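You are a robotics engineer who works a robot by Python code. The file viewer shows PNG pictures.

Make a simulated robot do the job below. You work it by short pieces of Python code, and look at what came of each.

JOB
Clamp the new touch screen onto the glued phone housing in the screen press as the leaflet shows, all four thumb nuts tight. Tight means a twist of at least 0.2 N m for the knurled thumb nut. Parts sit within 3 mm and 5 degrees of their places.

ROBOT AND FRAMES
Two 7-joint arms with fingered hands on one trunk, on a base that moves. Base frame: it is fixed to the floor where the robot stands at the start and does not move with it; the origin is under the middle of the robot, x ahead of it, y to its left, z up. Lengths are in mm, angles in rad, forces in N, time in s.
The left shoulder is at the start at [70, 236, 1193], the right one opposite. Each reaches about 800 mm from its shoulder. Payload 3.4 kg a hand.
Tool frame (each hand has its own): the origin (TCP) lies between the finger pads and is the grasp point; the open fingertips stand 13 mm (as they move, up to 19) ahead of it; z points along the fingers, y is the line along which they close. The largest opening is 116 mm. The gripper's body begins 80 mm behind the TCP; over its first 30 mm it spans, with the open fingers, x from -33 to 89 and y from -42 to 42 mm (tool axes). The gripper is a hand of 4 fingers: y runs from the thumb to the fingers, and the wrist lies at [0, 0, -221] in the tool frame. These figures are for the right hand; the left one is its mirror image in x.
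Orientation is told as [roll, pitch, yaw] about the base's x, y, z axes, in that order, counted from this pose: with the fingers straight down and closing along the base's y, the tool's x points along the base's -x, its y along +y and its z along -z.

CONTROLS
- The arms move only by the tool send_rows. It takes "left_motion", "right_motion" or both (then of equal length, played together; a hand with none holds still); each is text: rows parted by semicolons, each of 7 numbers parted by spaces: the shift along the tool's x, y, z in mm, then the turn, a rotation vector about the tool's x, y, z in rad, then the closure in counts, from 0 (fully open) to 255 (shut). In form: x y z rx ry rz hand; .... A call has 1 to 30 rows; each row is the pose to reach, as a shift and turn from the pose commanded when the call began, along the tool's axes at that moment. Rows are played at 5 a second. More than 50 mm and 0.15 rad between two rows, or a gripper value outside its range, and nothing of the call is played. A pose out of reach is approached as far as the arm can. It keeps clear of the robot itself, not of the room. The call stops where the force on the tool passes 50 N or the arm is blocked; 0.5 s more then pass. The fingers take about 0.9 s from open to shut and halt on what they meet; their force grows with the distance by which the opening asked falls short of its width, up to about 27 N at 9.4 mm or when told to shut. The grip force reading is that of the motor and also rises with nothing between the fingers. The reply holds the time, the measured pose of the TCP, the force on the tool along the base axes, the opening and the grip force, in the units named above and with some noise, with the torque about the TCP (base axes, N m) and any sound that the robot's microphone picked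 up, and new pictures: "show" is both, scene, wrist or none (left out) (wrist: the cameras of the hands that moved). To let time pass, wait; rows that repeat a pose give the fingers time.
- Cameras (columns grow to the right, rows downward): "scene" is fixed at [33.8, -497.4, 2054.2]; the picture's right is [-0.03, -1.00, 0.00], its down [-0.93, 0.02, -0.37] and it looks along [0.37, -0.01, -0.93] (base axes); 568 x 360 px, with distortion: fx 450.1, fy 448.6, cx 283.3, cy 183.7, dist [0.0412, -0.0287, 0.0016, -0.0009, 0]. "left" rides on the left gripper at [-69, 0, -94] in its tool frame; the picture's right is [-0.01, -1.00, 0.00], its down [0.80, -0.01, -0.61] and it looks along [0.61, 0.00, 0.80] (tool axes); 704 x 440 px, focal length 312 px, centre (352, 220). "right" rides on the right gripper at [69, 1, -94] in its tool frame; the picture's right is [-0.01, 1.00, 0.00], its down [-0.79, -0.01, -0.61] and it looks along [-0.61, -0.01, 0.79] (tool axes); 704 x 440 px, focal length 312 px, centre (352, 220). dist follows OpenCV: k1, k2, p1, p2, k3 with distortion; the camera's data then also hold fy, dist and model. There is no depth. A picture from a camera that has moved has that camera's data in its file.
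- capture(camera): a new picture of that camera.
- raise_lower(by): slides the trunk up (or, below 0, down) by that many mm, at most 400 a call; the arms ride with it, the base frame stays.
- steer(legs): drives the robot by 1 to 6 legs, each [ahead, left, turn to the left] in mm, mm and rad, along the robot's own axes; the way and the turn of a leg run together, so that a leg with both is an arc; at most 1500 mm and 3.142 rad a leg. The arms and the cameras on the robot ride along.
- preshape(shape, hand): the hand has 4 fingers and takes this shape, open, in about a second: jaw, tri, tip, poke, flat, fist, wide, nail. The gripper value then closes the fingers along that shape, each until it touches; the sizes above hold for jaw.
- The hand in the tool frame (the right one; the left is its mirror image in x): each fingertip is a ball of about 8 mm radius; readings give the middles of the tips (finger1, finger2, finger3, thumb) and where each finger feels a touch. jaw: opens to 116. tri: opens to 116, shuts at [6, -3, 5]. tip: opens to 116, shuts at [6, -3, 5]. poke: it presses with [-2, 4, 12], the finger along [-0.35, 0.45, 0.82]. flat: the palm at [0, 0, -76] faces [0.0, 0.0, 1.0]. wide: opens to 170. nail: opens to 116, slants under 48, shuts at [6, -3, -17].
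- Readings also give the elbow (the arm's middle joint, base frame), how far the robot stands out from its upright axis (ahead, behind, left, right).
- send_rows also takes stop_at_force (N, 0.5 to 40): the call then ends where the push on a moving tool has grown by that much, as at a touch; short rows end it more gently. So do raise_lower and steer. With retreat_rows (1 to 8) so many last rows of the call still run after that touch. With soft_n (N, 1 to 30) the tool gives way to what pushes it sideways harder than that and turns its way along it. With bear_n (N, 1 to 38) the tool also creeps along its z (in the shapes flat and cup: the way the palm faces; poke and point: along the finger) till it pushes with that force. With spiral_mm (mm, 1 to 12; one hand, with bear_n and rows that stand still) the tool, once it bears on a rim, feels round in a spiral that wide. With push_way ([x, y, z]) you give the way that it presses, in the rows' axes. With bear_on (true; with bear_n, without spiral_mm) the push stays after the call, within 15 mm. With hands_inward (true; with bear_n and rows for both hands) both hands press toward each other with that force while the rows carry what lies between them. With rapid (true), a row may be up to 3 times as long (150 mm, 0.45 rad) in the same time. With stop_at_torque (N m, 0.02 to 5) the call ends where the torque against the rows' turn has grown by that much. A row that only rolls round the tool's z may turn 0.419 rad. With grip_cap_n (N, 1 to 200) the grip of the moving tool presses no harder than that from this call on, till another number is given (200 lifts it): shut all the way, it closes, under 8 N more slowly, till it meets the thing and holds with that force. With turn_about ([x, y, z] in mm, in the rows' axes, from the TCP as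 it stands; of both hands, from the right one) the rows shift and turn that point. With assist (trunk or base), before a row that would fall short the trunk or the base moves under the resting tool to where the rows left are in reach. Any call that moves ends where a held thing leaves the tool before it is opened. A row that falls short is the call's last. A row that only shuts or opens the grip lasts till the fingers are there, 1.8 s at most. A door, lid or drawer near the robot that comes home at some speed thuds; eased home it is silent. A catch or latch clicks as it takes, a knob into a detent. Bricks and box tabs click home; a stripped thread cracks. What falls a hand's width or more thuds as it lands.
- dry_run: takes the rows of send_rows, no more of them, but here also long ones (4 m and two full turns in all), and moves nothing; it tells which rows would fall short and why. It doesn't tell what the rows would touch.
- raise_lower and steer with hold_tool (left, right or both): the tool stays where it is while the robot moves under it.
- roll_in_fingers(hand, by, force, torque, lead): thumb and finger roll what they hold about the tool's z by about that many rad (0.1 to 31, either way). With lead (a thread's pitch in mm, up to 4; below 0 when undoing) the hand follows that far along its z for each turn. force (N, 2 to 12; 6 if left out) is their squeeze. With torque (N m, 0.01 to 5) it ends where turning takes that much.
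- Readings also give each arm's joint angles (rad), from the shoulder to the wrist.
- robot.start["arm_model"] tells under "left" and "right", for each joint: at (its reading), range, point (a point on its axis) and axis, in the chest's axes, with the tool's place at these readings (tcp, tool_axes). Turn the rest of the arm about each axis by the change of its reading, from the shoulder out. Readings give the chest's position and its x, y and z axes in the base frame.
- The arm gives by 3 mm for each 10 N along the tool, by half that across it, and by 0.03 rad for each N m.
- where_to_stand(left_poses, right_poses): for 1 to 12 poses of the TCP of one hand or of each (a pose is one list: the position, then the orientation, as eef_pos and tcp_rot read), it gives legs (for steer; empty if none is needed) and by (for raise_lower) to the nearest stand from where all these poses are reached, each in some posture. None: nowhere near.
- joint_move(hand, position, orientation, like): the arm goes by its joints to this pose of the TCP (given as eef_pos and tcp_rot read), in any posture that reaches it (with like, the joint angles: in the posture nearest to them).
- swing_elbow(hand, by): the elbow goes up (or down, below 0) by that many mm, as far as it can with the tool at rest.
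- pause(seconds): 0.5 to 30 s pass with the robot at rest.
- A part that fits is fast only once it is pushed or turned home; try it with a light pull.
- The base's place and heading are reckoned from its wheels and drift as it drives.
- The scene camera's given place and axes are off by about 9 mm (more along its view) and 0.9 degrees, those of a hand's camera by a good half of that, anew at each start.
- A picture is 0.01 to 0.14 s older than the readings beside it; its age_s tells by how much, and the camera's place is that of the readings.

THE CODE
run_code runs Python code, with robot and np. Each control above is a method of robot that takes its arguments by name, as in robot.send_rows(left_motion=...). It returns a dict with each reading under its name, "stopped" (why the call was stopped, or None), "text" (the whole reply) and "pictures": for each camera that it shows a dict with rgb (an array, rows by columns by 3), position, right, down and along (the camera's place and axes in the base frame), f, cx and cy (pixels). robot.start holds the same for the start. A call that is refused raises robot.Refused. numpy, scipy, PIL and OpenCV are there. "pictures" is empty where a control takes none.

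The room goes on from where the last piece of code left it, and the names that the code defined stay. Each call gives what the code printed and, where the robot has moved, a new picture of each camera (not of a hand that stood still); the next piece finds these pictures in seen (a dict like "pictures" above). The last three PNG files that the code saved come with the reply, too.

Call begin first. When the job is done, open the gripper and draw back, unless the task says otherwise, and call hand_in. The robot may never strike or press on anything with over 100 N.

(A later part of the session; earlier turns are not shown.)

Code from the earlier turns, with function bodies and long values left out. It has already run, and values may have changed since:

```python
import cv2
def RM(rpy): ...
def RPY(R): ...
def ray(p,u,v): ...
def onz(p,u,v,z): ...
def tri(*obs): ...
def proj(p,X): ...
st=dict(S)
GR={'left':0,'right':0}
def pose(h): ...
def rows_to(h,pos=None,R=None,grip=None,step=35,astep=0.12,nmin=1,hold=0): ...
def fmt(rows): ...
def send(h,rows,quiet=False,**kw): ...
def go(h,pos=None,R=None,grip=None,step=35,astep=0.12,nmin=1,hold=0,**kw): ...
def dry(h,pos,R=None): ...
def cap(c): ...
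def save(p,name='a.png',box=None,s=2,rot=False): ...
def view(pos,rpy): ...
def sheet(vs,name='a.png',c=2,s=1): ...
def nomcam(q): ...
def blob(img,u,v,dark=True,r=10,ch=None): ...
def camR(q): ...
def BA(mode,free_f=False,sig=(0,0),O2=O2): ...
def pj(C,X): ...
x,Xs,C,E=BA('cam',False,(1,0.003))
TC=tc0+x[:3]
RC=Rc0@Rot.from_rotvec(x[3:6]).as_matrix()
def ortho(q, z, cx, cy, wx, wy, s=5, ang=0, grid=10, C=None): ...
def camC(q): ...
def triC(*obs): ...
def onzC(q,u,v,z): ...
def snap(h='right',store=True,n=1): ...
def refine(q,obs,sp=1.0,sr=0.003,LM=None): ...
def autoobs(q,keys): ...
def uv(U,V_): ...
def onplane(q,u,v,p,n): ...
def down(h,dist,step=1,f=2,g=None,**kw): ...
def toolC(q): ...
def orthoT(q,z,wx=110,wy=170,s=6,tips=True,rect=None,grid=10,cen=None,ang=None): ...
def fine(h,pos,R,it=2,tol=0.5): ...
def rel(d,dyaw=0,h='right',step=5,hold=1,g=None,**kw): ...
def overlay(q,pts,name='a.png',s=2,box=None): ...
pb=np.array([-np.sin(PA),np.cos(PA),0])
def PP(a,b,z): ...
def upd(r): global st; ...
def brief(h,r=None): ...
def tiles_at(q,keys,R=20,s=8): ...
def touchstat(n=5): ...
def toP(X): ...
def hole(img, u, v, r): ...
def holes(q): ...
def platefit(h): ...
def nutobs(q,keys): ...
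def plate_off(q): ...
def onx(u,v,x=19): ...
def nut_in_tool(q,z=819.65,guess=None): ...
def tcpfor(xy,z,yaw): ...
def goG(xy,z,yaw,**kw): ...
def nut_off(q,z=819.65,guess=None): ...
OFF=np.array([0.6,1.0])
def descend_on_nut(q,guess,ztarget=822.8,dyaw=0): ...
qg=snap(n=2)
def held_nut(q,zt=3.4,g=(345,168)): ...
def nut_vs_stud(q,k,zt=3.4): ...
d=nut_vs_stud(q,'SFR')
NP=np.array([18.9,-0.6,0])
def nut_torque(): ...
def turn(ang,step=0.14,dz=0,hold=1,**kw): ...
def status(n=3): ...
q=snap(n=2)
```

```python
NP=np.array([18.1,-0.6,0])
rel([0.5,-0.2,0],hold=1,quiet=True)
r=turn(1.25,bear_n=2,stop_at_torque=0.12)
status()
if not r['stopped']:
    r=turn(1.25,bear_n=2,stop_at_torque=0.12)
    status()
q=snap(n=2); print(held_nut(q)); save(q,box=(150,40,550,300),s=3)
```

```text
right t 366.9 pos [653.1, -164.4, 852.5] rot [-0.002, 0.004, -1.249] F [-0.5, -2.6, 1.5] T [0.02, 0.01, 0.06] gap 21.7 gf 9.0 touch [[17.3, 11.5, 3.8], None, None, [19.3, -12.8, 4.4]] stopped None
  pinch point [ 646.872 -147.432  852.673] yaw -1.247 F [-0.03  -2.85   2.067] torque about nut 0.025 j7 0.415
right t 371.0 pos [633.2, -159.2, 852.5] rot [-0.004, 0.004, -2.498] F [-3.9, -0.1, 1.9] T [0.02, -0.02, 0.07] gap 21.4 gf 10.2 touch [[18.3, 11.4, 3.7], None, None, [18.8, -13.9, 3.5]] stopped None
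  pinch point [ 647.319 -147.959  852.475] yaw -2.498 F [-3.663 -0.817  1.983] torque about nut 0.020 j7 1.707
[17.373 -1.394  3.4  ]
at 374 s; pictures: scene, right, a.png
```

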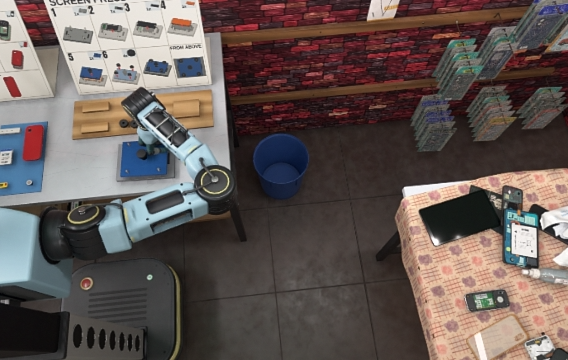

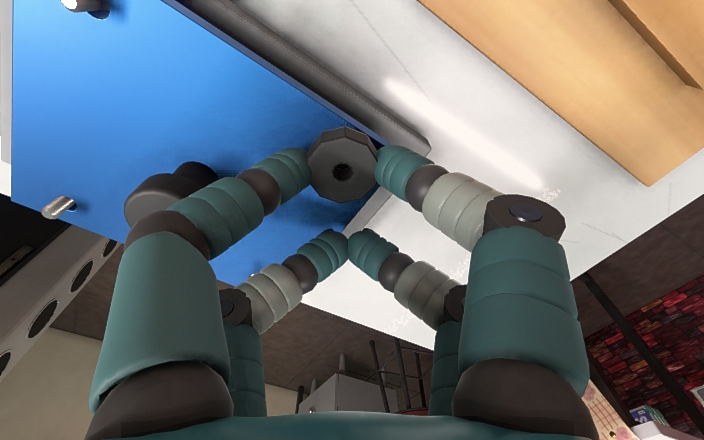

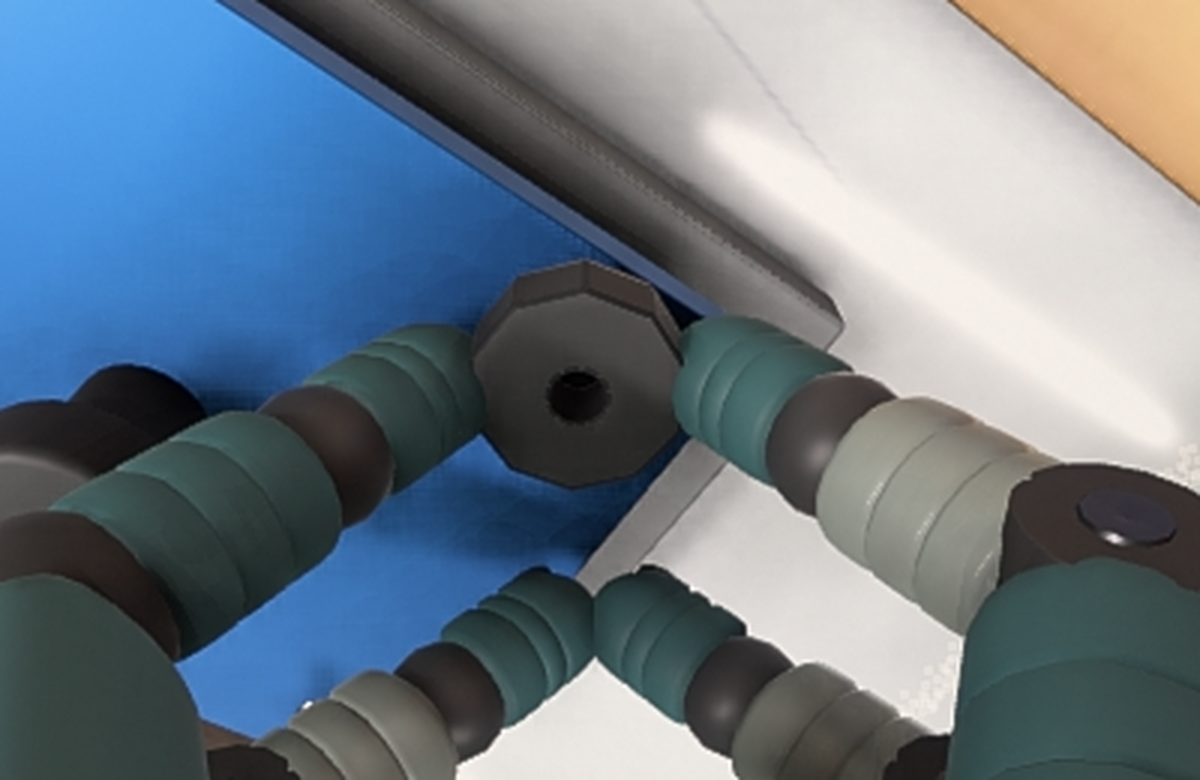

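```python
def opn(g=187):
    r=send('right',[[0]*6+[g]]*3,quiet=True)
opn(); qa=snap(n=2); brief('right')
NP=np.array([18.3,-0.4,0])
r=turn(-np.pi,stop_at_force=6)
qb=snap(n=2)
ha=blob(qa['rgb'],343,170,True,18); hb_=blob(qb['rgb'],343,170,True,18); print(ha,hb_)
print(triC((qa,*ha),(qb,*hb_)),Xs['SFR'])
sheet([k['rgb'][90:250,250:450] for k in (qa,qb)],c=2,s=3.5)
```

```text
right t 376.6 pos [633.2, -159.4, 852.4] rot [-0.002, 0.004, -2.496] F [0.1, 0.4, -0.2] T [0.0, 0.01, 0.01] gap 31.8 gf 0.1 touch None stopped None
right t 381.8 pos [663.0, -135.4, 851.7] rot [-0.001, 0.002, 0.641] F [0.1, 0.5, 0.0] T [0.01, -0.02, 0.0] gap 31.5 gf 0.1 touch None stopped None
(341.1728096121873, 171.82562444418667) (345.7007917277133, 169.74595683534318)
(array([ 647.992, -147.557,  853.079]), [0.2, 0.2]) [ 647.064 -147.904  843.9  ]
at 382 s; pictures: scene, right, a.png
```

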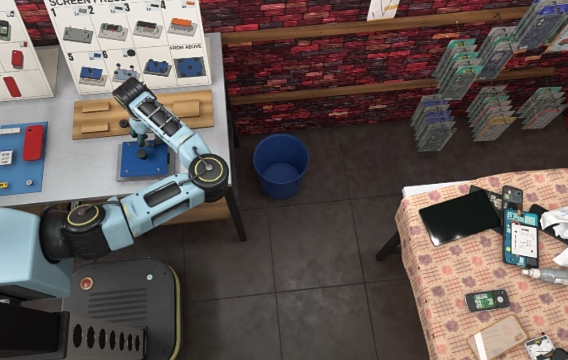

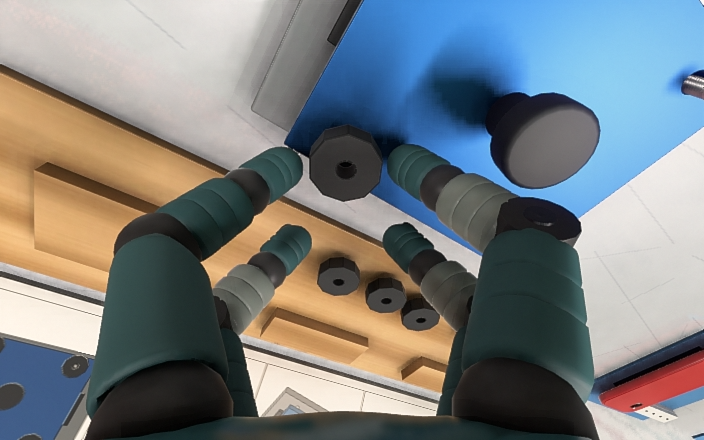

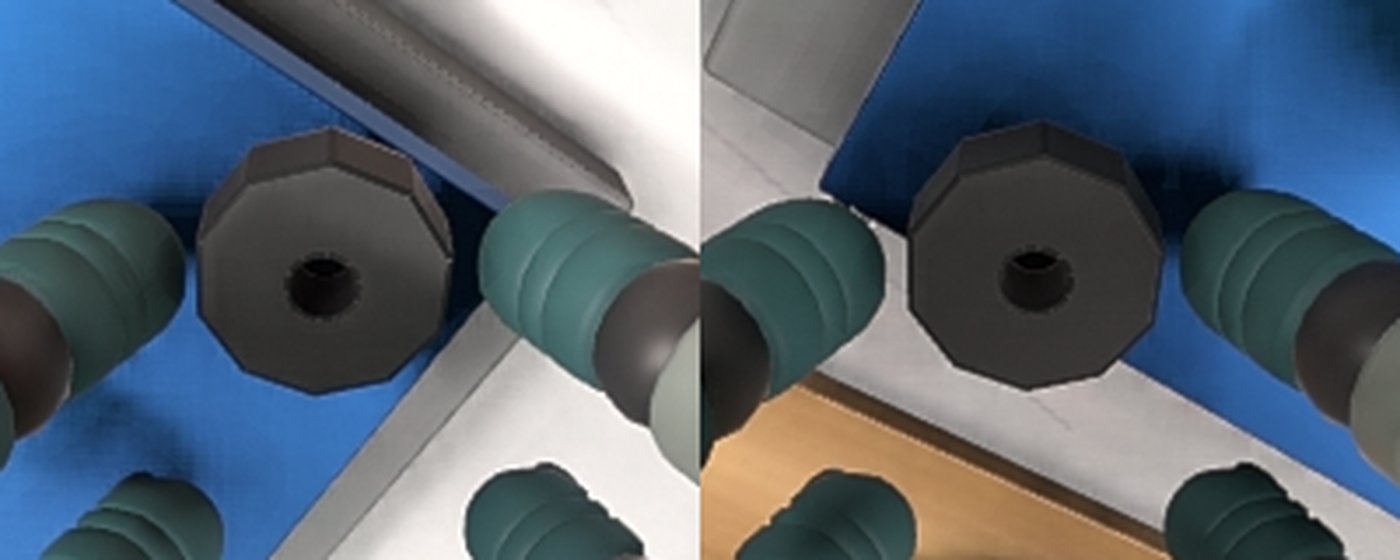

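```python
print(toolC(qa)[0],toolC(qb)[0])
refine(qb,nutobs(qb,['N2','N3','N4']),sp=0.9,sr=0.002); print(toolC(qb)[0])
def nut_height(q,k,g=(344,169)):
    u,v=blob(q['rgb'],*g,True,18); o,R=q['C']; d=R@np.array([(u-351.5)/311.6,(v-219.5)/311.6,1])
    s=((Xs[k][:2]-o[:2])@d[:2])/(d[:2]@d[:2]); X=o+s*d; return X[2],np.linalg.norm((X-Xs[k])[:2])
print(nut_height(qb,'SFR'))
print(held_nut(qb,3.1))
r=send('right',[[0]*6+[g] for g in (197,205,215,222,222)],grip_cap_n=10)
r=turn(np.pi,stop_at_torque=0.12,dz=0.5)
status()
q=snap(n=2); print(held_nut(q)); save(q,box=(250,90,450,250),s=4)
```

```text
[ 633.271 -160.183  852.905] [ 664.77  -135.566  852.042]
refine [-1.782 -0.262 -0.052  0.     0.     0.001] res [-0.214 -0.093  0.043  0.022  0.239  0.005]
[ 662.989 -135.828  851.99 ]
(np.float64(851.8036673836605), np.float64(0.3363951618681907))
[18.425  0.121  3.1  ]
right t 383.9 pos [662.9, -135.4, 851.7] rot [-0.001, 0.002, 0.641] F [-0.1, 0.4, 0.2] T [0.01, 0.0, 0.06] gap 20.6 gf 10.3 touch [[17.6, 12.8, 4.4], None, None, [19.6, -12.9, 4.3]] stopped None
right t 389.1 pos [632.8, -158.2, 852.0] rot [-0.003, 0.002, -2.501] F [-3.8, -1.7, 1.4] T [-0.02, 0.03, 0.02] gap 20.1 gf 9.8 touch [[18.2, 10.7, 4.8], None, None, [18.8, -12.9, 3.9]] stopped None
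  pinch point [ 647.11  -146.913  852.037] yaw -2.499 F [-3.563 -1.963  1.2  ] torque about nut 0.045 j7 1.714
[17.033 -1.225  3.4  ]
at 392 s; pictures: scene, right, a.png
```

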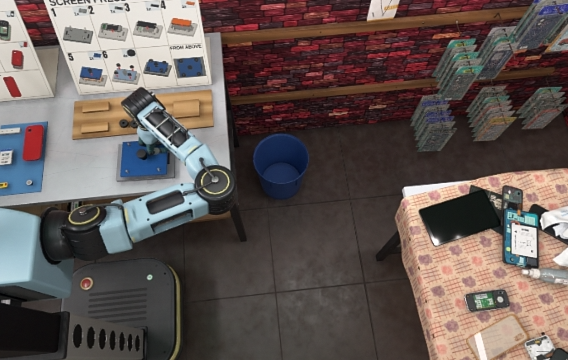

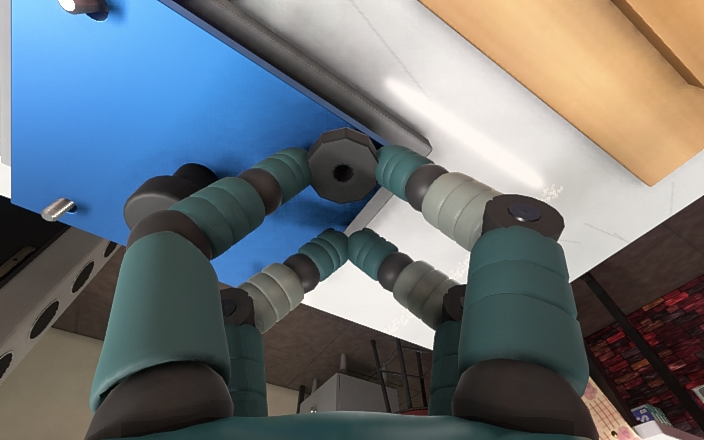

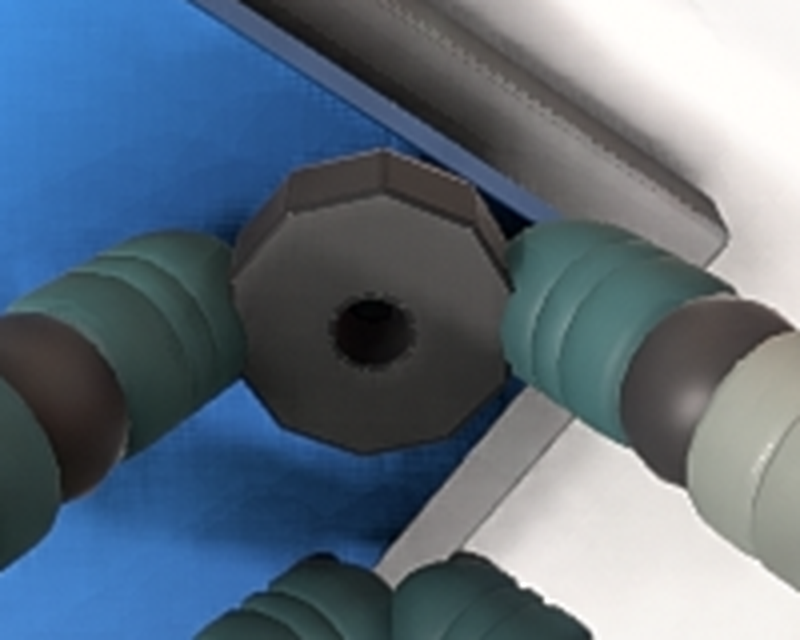

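```python
ZT=2.8
def flats(q,zt=ZT,n=None):
    # fit of the nut's top outline: returns the flats' angle from the closing line (rad, about tool z) and the size
    n=held_nut(q,zt) if n is None else n
    g=cv2.GaussianBlur(q['rgb'].astype(np.float32),(0,0),0.7)
    best=[]
    for ph in np.arange(-0.314,0.314,0.01):
        for Ra in np.arange(11.8,13.3,0.1):
            th=ph+np.pi/2+np.arange(10)*np.pi/5; nx=np.c_[np.cos(th),np.sin(th)]; tx=np.c_[-np.sin(th),np.cos(th)]
            s=np.linspace(-3.4,3.4,7)
            def samp(r):
                Pn=n[:2]+nx[:,None]*r+tx[:,None]*s[None,:,None]; P3=np.concatenate([Pn,np.full(Pn.shape[:2]+(1,),zt)],-1)
                w=pj((TC,RC),P3).astype(np.float32); return cv2.remap(g,w[...,0],w[...,1],cv2.INTER_LINEAR)
            e=np.minimum(np.linalg.norm(samp(Ra+0.35)-samp(Ra-0.35),axis=-1),40)
            best.append((e[nx[:,0]<0.3].mean(),ph,Ra))
    return max(best)
def centre(q=None,tol=0.45,verbose=True):
    q=q or snap(store=False); n=held_nut(q,ZT); d=(n-NP)[:2]
    if verbose: print('  nut off',d,end=' ')
    if np.linalg.norm(d)>tol and np.linalg.norm(d)<5:
        send('right',[[d[0],d[1],0,0,0,0,GR['right']]]*3,quiet=True)
        q=snap(store=False); n=held_nut(q,ZT)
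        if verbose: print('->',(n-NP)[:2],end=' ')
    if verbose: print('flats',np.round(flats(q),2))
    return q
def stroke(back=np.pi,fwd=np.pi,cap=10,tq=0.12,pitch=1.0):
    opn(); r=turn(-back,stop_at_force=6,quiet=True)
    assert not r['stopped'],r['stopped']
    q=centre()
    send('right',[[0]*6+[g] for g in (197,205,215,222,222)],grip_cap_n=cap,quiet=True)
    y0=pose('right')[1]
    r=turn(fwd,stop_at_torque=tq,dz=pitch*fwd/2/np.pi)
    t=status(); return r,t,q
for i in range(3):
    r,t,q=stroke()
    if r['stopped'] or t>0.08: break
q2=snap(); sheet([k['rgb'][90:250,250:450] for k in (q,q2)],c=2,s=3.5)
```

```text
nut off [0.687 1.302] -> [-0.861  0.003] flats [39.67  0.11 12.9 ]
right t 407.7 pos [634.1, -157.2, 851.1] rot [-0.002, 0.002, -2.501] F [1.4, 0.7, -0.3] T [-0.02, -0.01, 0.02] gap 21.0 gf 9.4 touch [[18.1, 12.7, 4.4], None, None, [19.9, -13.1, 4.6]] stopped None
  pinch point [ 648.499 -145.899  851.155] yaw -2.498 F [ 0.34   0.65  -0.193] torque about nut 0.031 j7 1.717
  nut off [-0.924 -0.07 ] -> [ 0.349 -0.389] flats [39.05  0.15 12.9 ]
right t 424.2 pos [632.9, -158.9, 850.6] rot [0.002, -0.005, -2.504] F [-1.8, -1.4, -1.1] T [-0.02, 0.01, 0.01] gap 18.6 gf 9.6 touch [[18.4, 12.9, 4.1], None, None, [19.0, -12.6, 5.2]] stopped None
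  pinch point [ 647.389 -147.714  850.508] yaw -2.506 F [-2.31  -1.407 -0.033] torque about nut 0.028 j7 1.724
  nut off [ 0.277 -0.696] -> [-0.793  0.156] flats [39.61  0.15 13.  ]
right t 440.8 pos [633.8, -159.2, 850.3] rot [-0.001, -0.003, -2.5] F [-3.5, -1.8, 0.8] T [0.03, 0.02, 0.02] gap 19.2 gf 10.1 touch [[18.3, 11.5, 3.9], None, None, [19.0, -14.0, 5.9]] stopped None
  pinch point [ 648.321 -147.828  850.246] yaw -2.5 F [-3.237 -1.357  1.05 ] torque about nut 0.040 j7 1.714
at 443 s; pictures: scene, a.png
```

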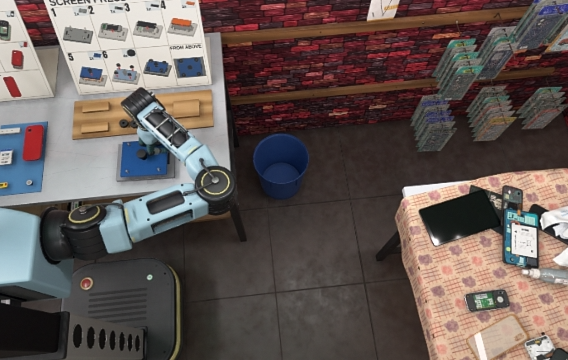

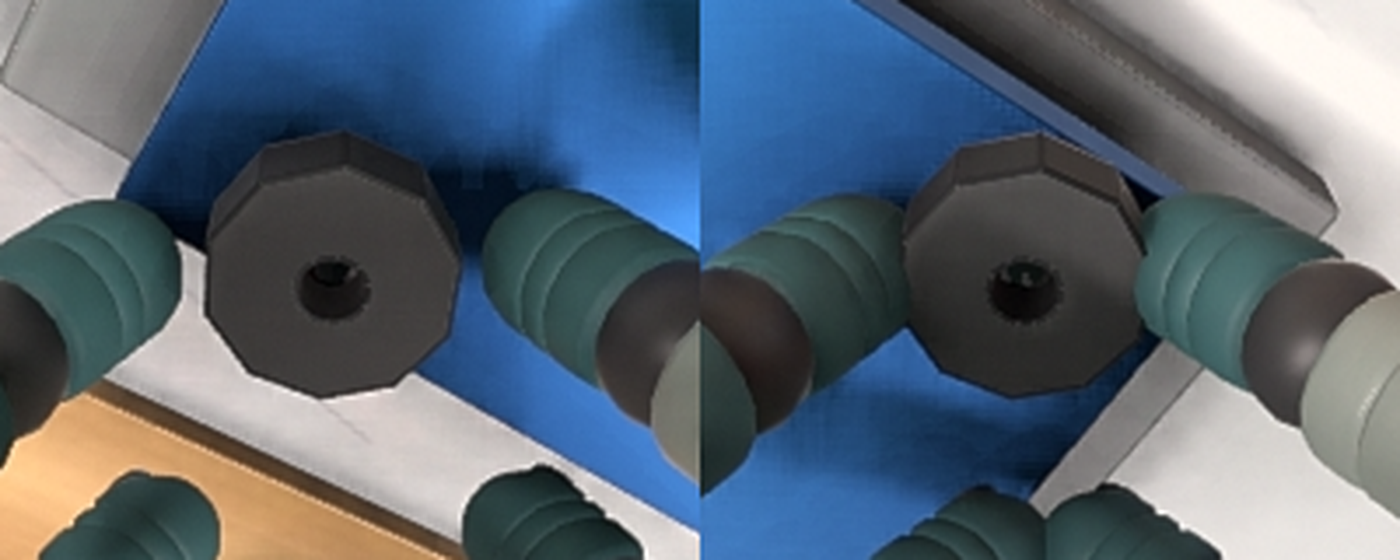

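```python
print('size on tray',flats(qg,3.3))
for i in range(2):
    r,t,q=stroke(pitch=0,back=np.pi-(0.12 if i==0 else 0),fwd=np.pi-(0.12 if i==0 else 0))
    if r['stopped'] or t>0.08: break
q2=snap(); sheet([k['rgb'][90:250,250:450] for k in (q,q2)],c=2,s=3.5)
```

```text
size on tray (np.float32(27.712446), np.float64(0.06600000000000034), np.float64(12.2))
  nut off [-0.085  0.188] flats [38.8   0.03 12.8 ]
right t 456.5 pos [633.9, -158.5, 851.1] rot [-0.001, 0.001, -2.498] F [-2.2, -0.9, -1.1] T [-0.01, 0.05, 0.07] gap 19.9 gf 9.9 touch [[18.3, 12.2, 4.5], None, None, [19.4, -13.3, 5.3]] stopped None
  pinch point [ 648.299 -147.099  851.219] yaw -2.498 F [-2.143 -1.127  0.013] torque about nut 0.039 j7 1.714
  nut off [0.187 0.979] -> [0.913 0.252] flats [39.23  0.03 12.7 ]
right t 473.2 pos [632.8, -158.1, 850.4] rot [-0.004, -0.001, -2.505] F [-2.0, -0.8, 0.5] T [-0.01, 0.05, 0.0] gap 21.1 gf 9.8 touch [[17.4, 12.8, 3.6], None, None, [18.8, -13.2, 4.5]] stopped None
  pinch point [ 647.278 -146.9    850.383] yaw -2.505 F [-2.327 -1.95   0.063] torque about nut 0.046 j7 1.719
at 476 s; pictures: scene, a.png
```

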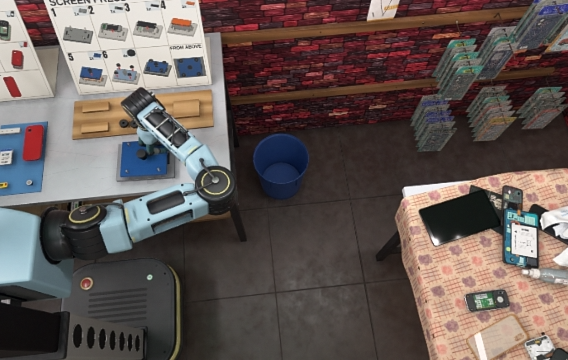

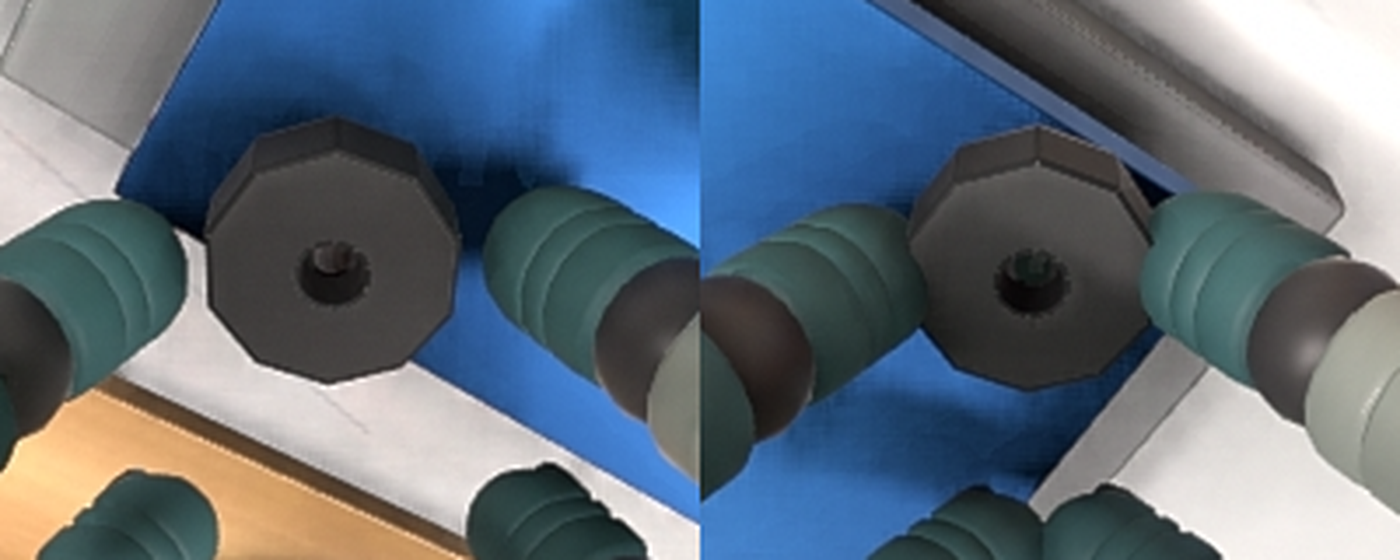

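```python
opn(); rel([0,0,40],step=6,quiet=True)
go('right',[640,-150,900],[0,0,-0.5],quiet=True,grip=60)
go('right',[630,-170,900],[0,-0.1,1.2],quiet=True)
go('right',[612,-200,868],[0,-0.6,1.5],hold=1)
q=snap(n=3); print(q['C'][0],st['right_joint angles']); save(q,'a.png',box=(170,40,530,260),s=4,rot=True)
qv1=q
```

```text
right t 488.0 pos [612.9, -199.4, 869.1] rot [-0.003, -0.604, 1.496] F [-0.1, -0.1, 0.8] T [-0.03, 0.02, -0.01] gap 86.2 gf 0.0 touch None stopped None
[ 601.679 -314.532  907.795] [0.918, 1.716, -1.18, 1.897, 2.196, -1.152, -3.016]
at 489 s; pictures: scene, right, a.png
```

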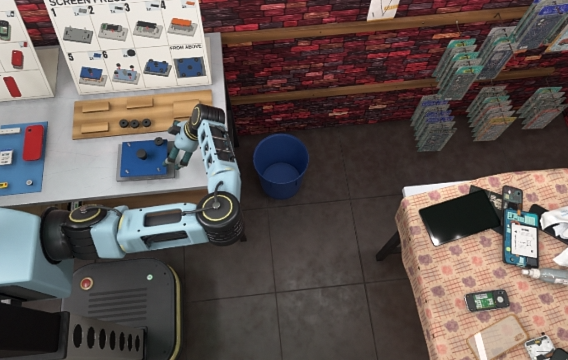

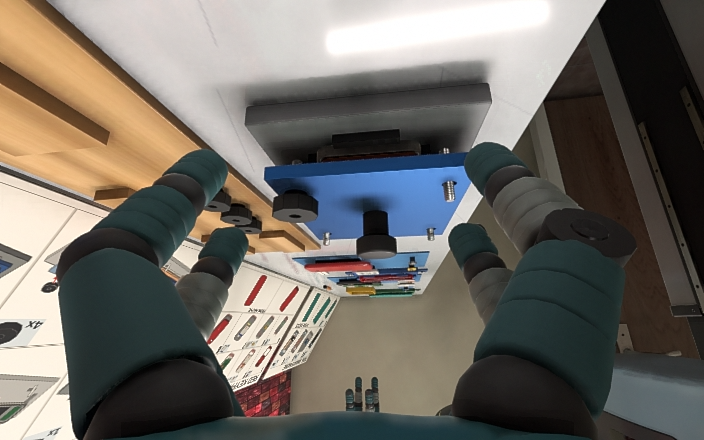

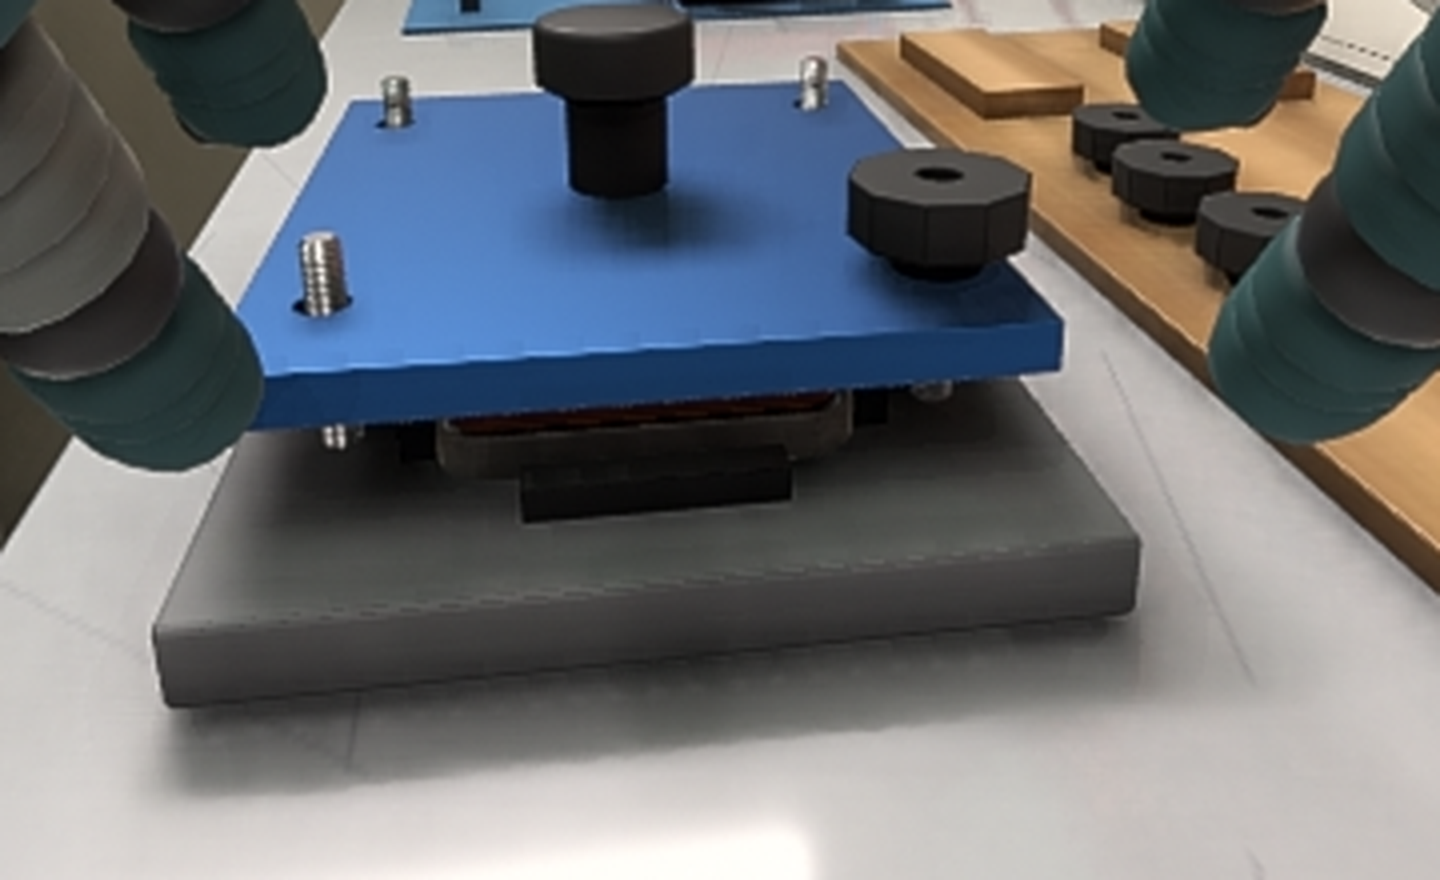

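```python
def uv2(U,V_): return 530-(U+.5)/4-.5,260-(V_+.5)/4-.5
Xs['CNR']=PP(-59.5,-84.2,811.3); Xs['CFR']=PP(59.5,-84.2,811.3)
refine(q,dict(SNR=uv2(321,237),SNL=uv2(395,79),SFL=uv2(813,60),CNR=uv2(155,627),CFR=uv2(1140,540),N4=uv2(1127,115),N3=uv2(1177,157)))
print('plate FR',toP(onplane(q,*uv2(1062,320),PP(0,-65.8,0),pb)),'near part',toP(onplane(q,*uv2(270,374),PP(0,-65.8,0),pb)))
print('plate FL',toP(onplane(q,*uv2(843,80),PP(0,65.2,0),pb)),'NL',toP(onplane(q,*uv2(351,102),PP(0,65.2,0),pb)))
print('nut hole',toP(onplane(q,*uv2(937,173),PP(0,-45,0),pb)),'hub bottom',toP(onplane(q,*uv2(935,281),PP(0,-52,0),pb)))
save(q,'a.png',box=(255,160,335,235),s=14,rot=True)
```

```text
refine [-0.956 -1.596 -1.157  0.004  0.     0.002] res [ 0.152  0.318 -0.367  0.182 -0.531  0.192 -0.049 -0.768  0.146  0.017  0.111 -0.176  0.373  0.097]
plate FR [ 55.172 -65.8   833.425] near part [-47.718 -65.8   833.69 ]
plate FL [ 54.819  65.2   833.727] NL [-57.181  65.2   834.04 ]
nut hole [ 43.622 -45.    847.993] hub bottom [ 41.772 -52.    834.108]
at 489 s; pictures: a.png
```

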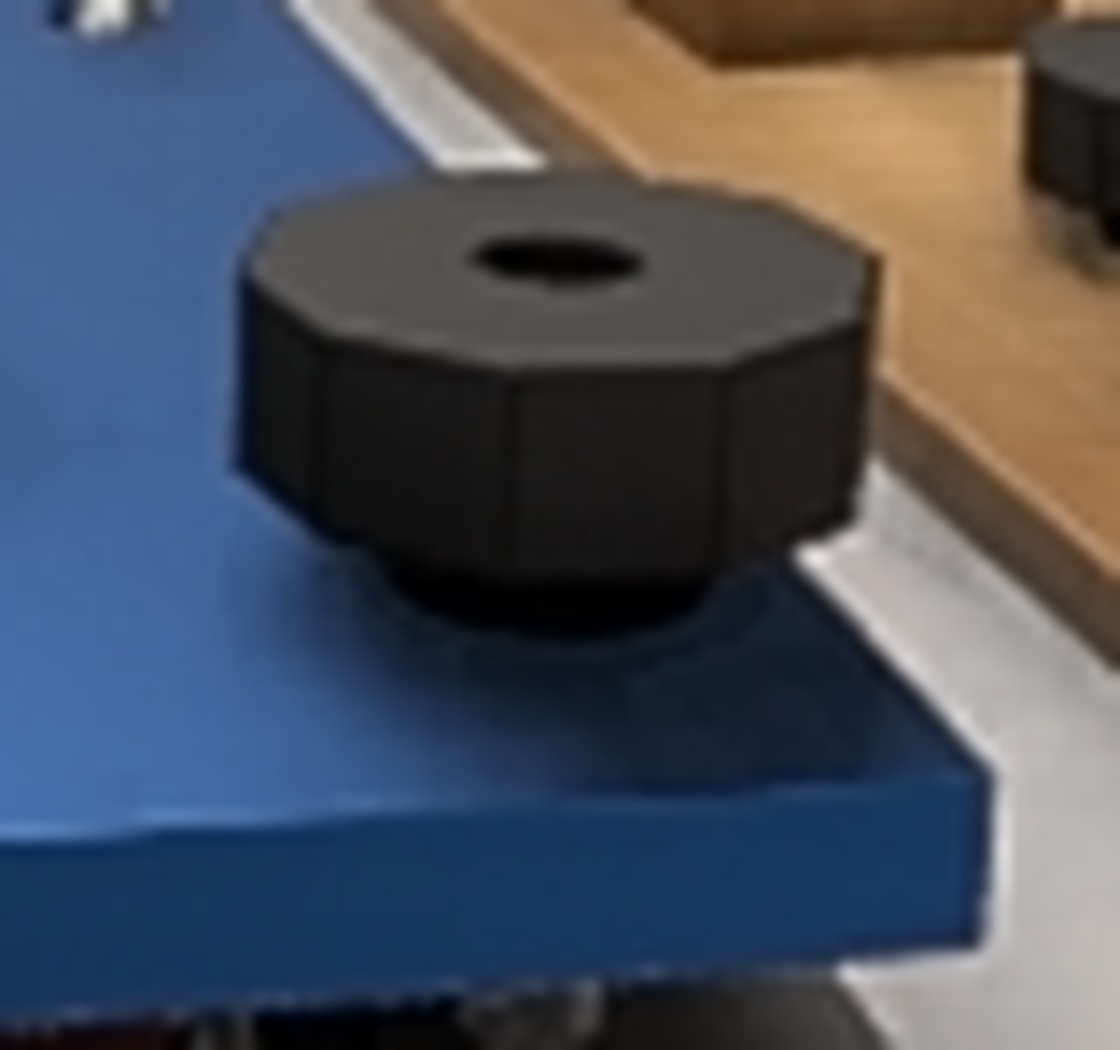

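```python
go('right',[640,-170,905],[0,0,1.2],quiet=True)
go('right',[700,-130,900],[0,0,-0.5],quiet=True,grip=187)
def pick_hover(k,yaw):
    goG(Xs[k][:2]+OFF,885,yaw,quiet=True,hold=1,grip=187)
    goG(Xs[k][:2]+OFF,843,yaw,step=8,hold=2)
    q=snap(n=2); print(nut_off(q,guess=Xs[k]),st['right_fingertips'])
    save(orthoT(q,819.65,wx=100,wy=120,s=7),s=1); return q
q=pick_hover('N2',-1.54)
```

```text
right t 498.1 pos [727.3, -114.3, 843.1] rot [-0.001, 0.0, -1.538] F [0.2, -0.4, -0.3] T [-0.03, -0.03, 0.03] gap 30.2 gf 0.1 touch None stopped None
(array([  0.432,  -0.175, -21.997]), (np.float64(346.6290885628029), np.float64(146.4965648728702))) [[19.0, 22.7, 5.1], [-19.2, 23.3, 4.5], [-19.5, -23.4, 4.0], [19.5, -23.1, 5.0]]
at 499 s; pictures: scene, right, a.png
```

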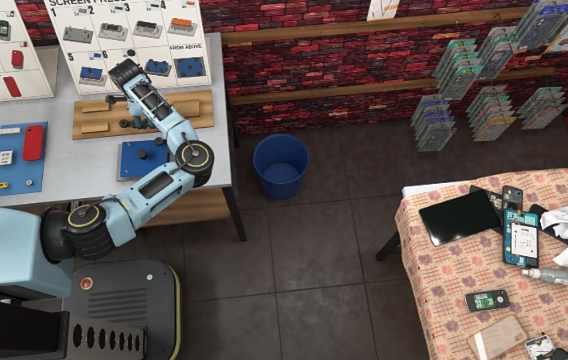

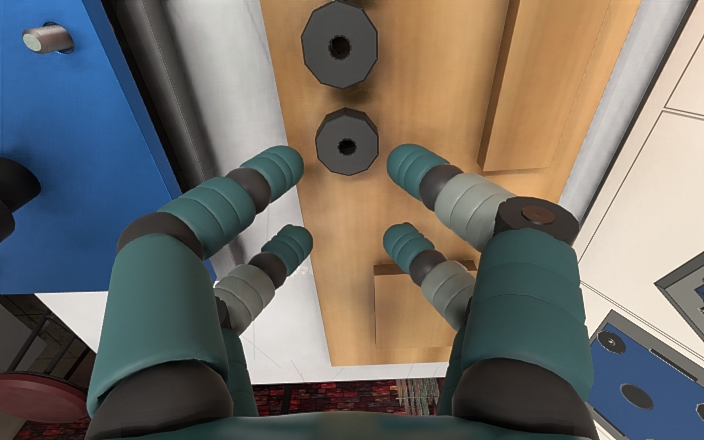

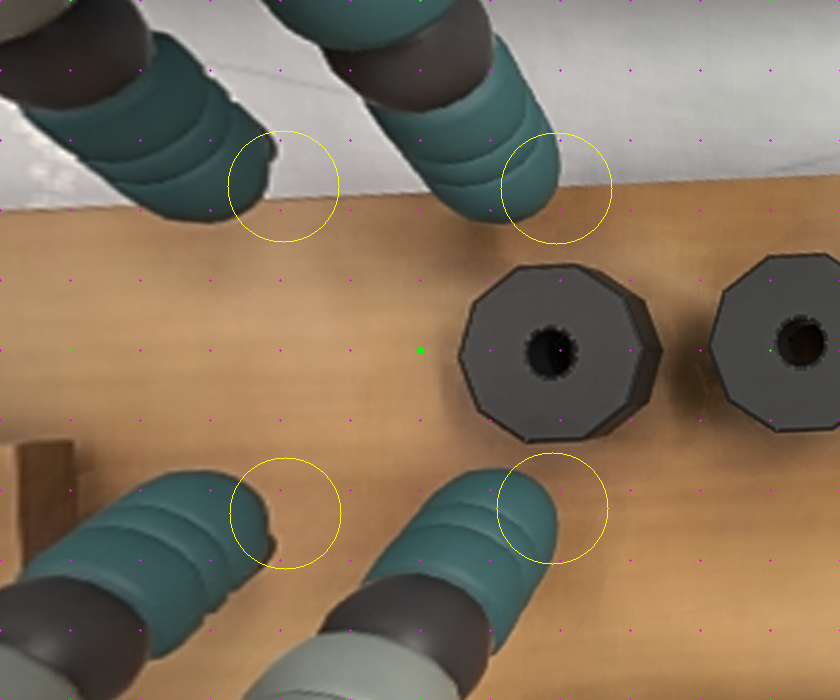

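```python
def pick(q,k,dyaw=0):
    q0=descend_on_nut(q,Xs[k],dyaw=dyaw)
    send('right',[[0]*6+[g] for g in (195,203,215,222,222,222)],grip_cap_n=10)
    qg=snap(n=2); zt=(toolC(qg)[0][2]+st['right_eef_pos'][2])/2-819.65; print('zt',zt,held_nut(qg,zt))
    rel([0,0,6],step=1.5)
    q=snap(n=2); print(held_nut(q,zt))
    sheet([k['rgb'][90:250,250:450] for k in (q0,qg,q)],c=3,s=2.5); return zt
zt=pick(q,'N2',dyaw=0.02)
assert st['right_finger_gap']>15
rel([0,0,70],step=10,quiet=True)
go('right',[660,-90,905],[0,0,0.3],quiet=True)
for yaw in (2.35,0.45): dry('right',tcpfor(Xs['SNL'],851,yaw),[0,0,yaw])
```

```text
right t 500.0 pos [729.4, -116.0, 831.2] rot [-0.003, 0.0, -1.522] F [-1.5, -1.3, -0.5] T [0.0, 0.01, -0.03] gap 30.2 gf 0.1 touch None stopped None
[ -0.166   0.717 -10.872]
right t 502.3 pos [727.1, -115.2, 822.9] rot [-0.003, 0.0, -1.522] F [0.4, 0.5, -0.5] T [-0.05, 0.04, 0.02] gap 30.2 gf 0.1 touch None stopped None
before closing [ 727.928 -115.729  822.812] [-0.27   0.38  -3.187]
right t 504.4 pos [727.1, -115.1, 822.5] rot [-0.003, 0.0, -1.522] F [-0.8, 0.0, -0.1] T [0.02, 0.02, 0.0] gap 20.7 gf 9.7 touch [[20.0, 13.5, 4.3], None, None, [18.6, -13.2, 4.4]] stopped None
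zt 3.01001851087301 [19.933  0.164  3.01 ]
right t 506.1 pos [729.7, -116.1, 828.0] rot [-0.003, 0.0, -1.522] F [0.0, 0.4, -0.1] T [0.0, -0.02, 0.0] gap 20.7 gf 10.1 touch [[20.3, 14.1, 4.0], None, None, [18.2, -12.9, 3.5]] stopped None
[19.903  0.188  3.01 ]
every row is in reach
right fingertips at the last pose, as now bent (base frame): [[540.0, -75.0, 847.0], [522.0, -39.0, 850.0], [531.0, -30.0, 850.0], [566.0, -49.0, 847.0]]
every row is in reach
right fingertips at the last pose, as now bent (base frame): [[545.0, -45.0, 847.0], [585.0, -40.0, 850.0], [590.0, -52.0, 850.0], [561.0, -78.0, 847.0]]
at 512 s; pictures: scene, right, a.png
```

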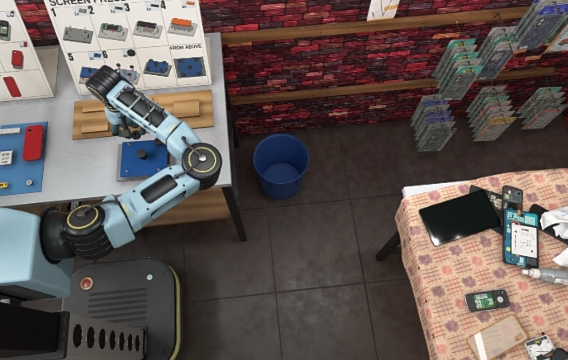

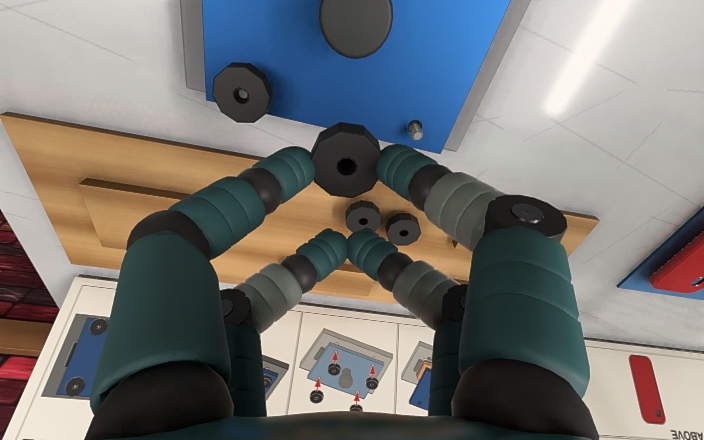

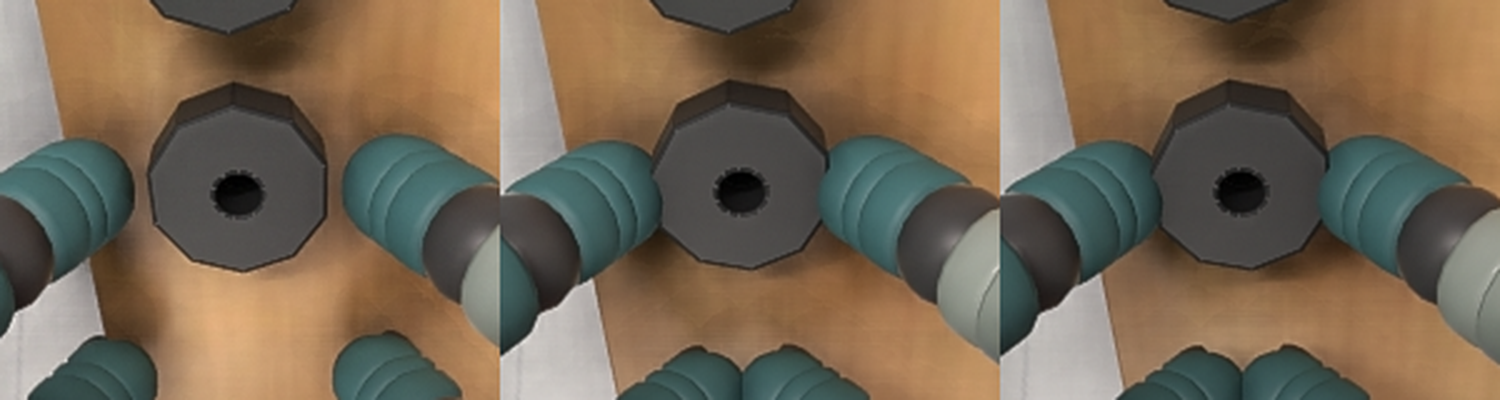

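```python
def place_hover(k,yaw,zt,keys):
    goG(Xs[k][:2]+OFF,900,yaw,hold=2,step=25)
    q1=snap(n=2); d=nut_vs_stud(q1,k,zt); t1=tiles_at(q1,[k],R=12,s=10)
    rel([d[0],d[1],d[2]+7],step=6,hold=2,stop_at_force=4)
    q=snap(n=2); d=nut_vs_stud(q,k,zt)
    sheet(t1+tiles_at(q,keys,R=12,s=10),'b.png',c=6); return q
Xs['F1']=PP(44,-45,848)
q=place_hover('SNL',0.55,zt,['SFL','N3','N4','F1'])
```

```text
right t 513.6 pos [571.7, -51.6, 901.1] rot [-0.003, 0.003, 0.548] F [0.1, -1.0, 0.4] T [0.02, 0.0, 0.03] gap 20.5 gf 10.1 touch [[20.2, 12.7, 3.9], None, None, [16.4, -13.8, 4.0]] stopped None
nut in tool [19.674  0.396  3.01 ] stud - nut bottom [  1.016   2.37  -40.094]
right t 515.9 pos [571.6, -49.3, 867.0] rot [-0.002, 0.003, 0.548] F [-0.7, 0.1, -0.1] T [0.0, 0.0, 0.01] gap 20.5 gf 9.6 touch [[19.8, 13.1, 4.7], None, None, [16.3, -13.0, 4.1]] stopped None
nut in tool [19.648  0.305  3.01 ] stud - nut bottom [ 2.627 -2.704 -5.015]
at 516 s; pictures: scene, right, b.png
```

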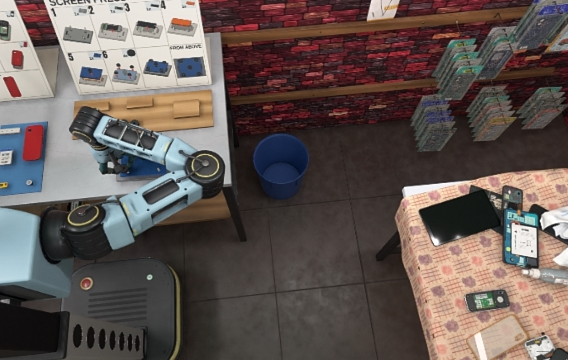

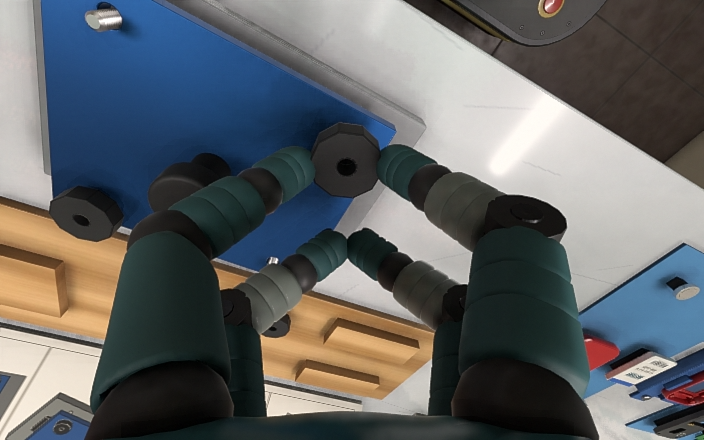

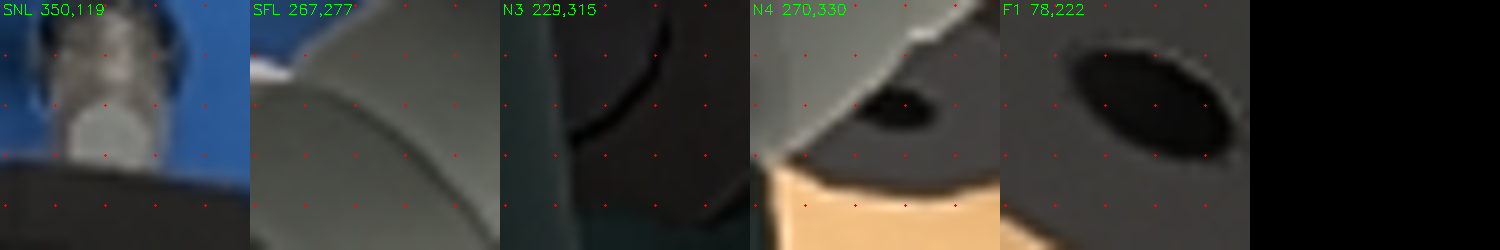

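```python
Xs['CNL']=PP(-59.5,84.2,811.3)
sheet(tiles_at(q,['SNR','CNL','F1'],R=15,s=10),'b.png',c=6)
```

```text
at 516 s; pictures: b.png
```

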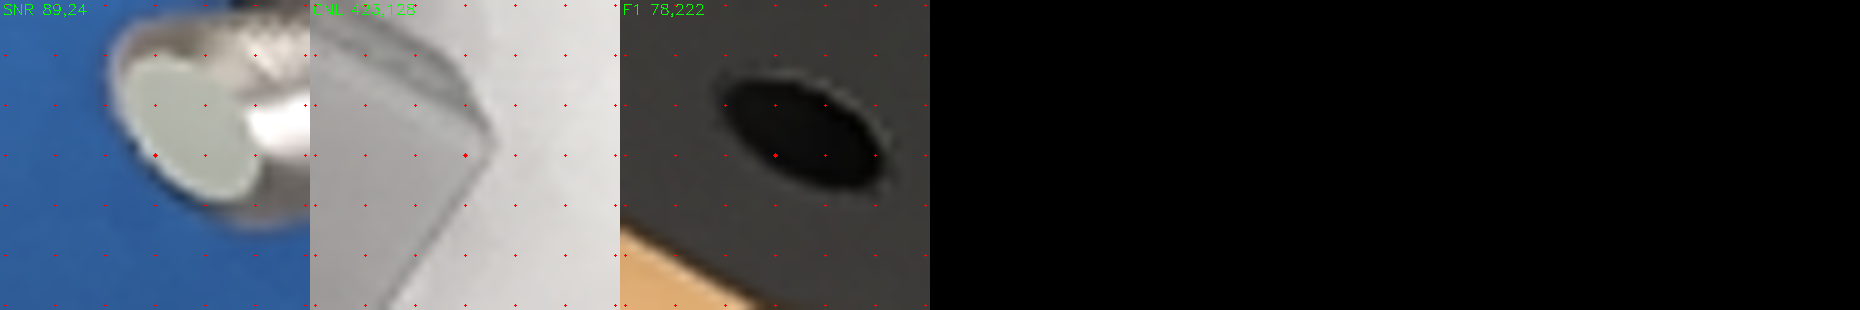

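```python
refine(q,dict(SNR=(92.6,21.4),CNL=(425.8,127.0),F1=(80.8,219.9),N4=(272.0,328.4)),sp=1.2,sr=0.002)
d=nut_vs_stud(q,'SNL',zt)
rel([d[0],d[1],-1],step=1,hold=2,stop_at_force=3)
q=snap(n=2); nut_vs_stud(q,'SNL',zt)
sheet(tiles_at(q,['SNR','CNL','F1'],R=15,s=10),'b.png',c=3)
```

```text
refine [ 1.071 -0.772  0.174 -0.001 -0.003  0.001] res [ 0.125  0.008 -0.042 -0.331 -0.019  0.22  -0.281  0.111]
nut in tool [19.648  0.305  3.01 ] stud - nut bottom [ 1.499 -1.901 -5.152]
right t 517.6 pos [573.2, -50.7, 865.8] rot [-0.002, 0.003, 0.548] F [0.0, -0.5, -1.1] T [0.03, 0.04, 0.01] gap 21.1 gf 4.9 touch [[20.6, 11.8, 4.5], None, None, [18.5, -13.8, 5.2]] stopped None
nut in tool [19.874 -0.77   3.01 ] stud - nut bottom [-1.028  0.274 -4.758]
at 518 s; pictures: scene, b.png
```

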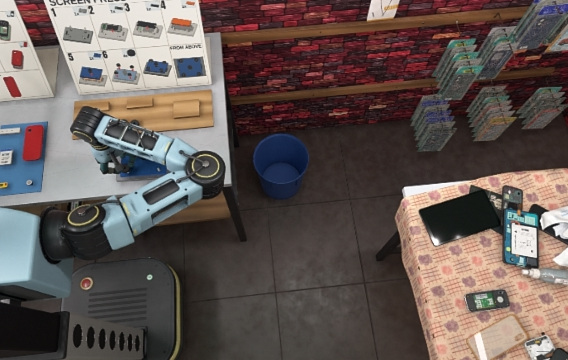

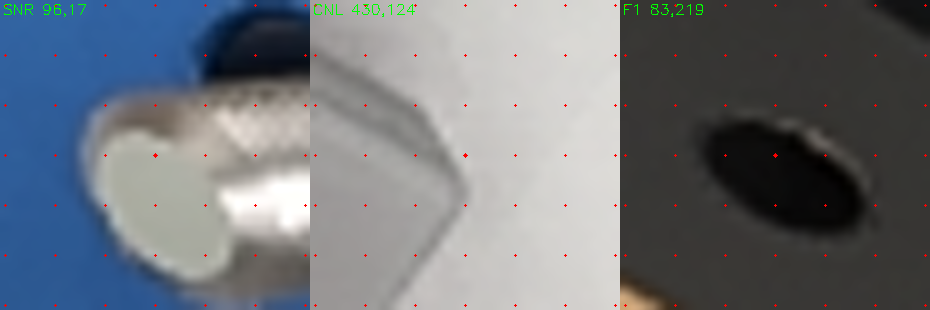

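```python
refine(q,dict(SNR=(97.0,22.0),CNL=(430.2,127.8),F1=(83.8,221.2)),sp=1.2,sr=0.002)
d=nut_vs_stud(q,'SNL',zt)
save(q,'a.png',box=(250,90,450,250),s=4)
rel([d[0],d[1],-1],step=1,hold=2,stop_at_force=3)
r=down('right',16,0.6,2.5)
upd(robot.pause(seconds=0.6)); print(st['right_mean force'])
q=snap(n=2); brief('right'); d=nut_vs_stud(q,'SNL',zt); save(q,'b.png',box=(250,90,450,250),s=4)
```

```text
refine [-1.268 -0.528 -0.591 -0.001 -0.001  0.001] res [ 0.101 -0.056 -0.094 -0.188 -0.054  0.222]
nut in tool [19.874 -0.77   3.01 ] stud - nut bottom [ 0.205  0.847 -4.163]
right t 519.1 pos [573.3, -50.7, 865.8] rot [-0.002, 0.003, 0.548] F [0.3, 0.1, 0.4] T [0.0, -0.02, -0.01] gap 21.1 gf 4.8 touch [[20.4, 12.4, 3.6], None, None, [18.1, -14.2, 5.1]] stopped None
right t 523.7 pos [572.2, -49.4, 856.1] rot [-0.002, 0.005, 0.548] F [0.6, -1.3, 0.0] T [0.0, 0.07, 0.02] gap 20.1 gf 5.3 touch [[20.0, 11.9, 4.5], None, None, [16.8, -13.1, 4.8]] stopped stopped in row 21 (right hand): the force on the tool changed by as much as was asked; the commanded pose now lies on the row's line, as far along as the tool got
[0.1, -0.6, 0.92]
right t 524.8 pos [572.2, -49.4, 855.7] rot [-0.002, 0.005, 0.548] F [0.7, -1.0, -0.4] T [0.03, 0.03, -0.02] gap 22.3 gf 4.4 touch [[20.1, 13.0, 4.7], None, None, [17.1, -13.8, 4.2]] stopped None
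nut in tool [19.949 -0.205  3.01 ] stud - nut bottom [ 0.162 -0.605  6.301]
at 525 s; pictures: scene, right, a.png, b.png
```

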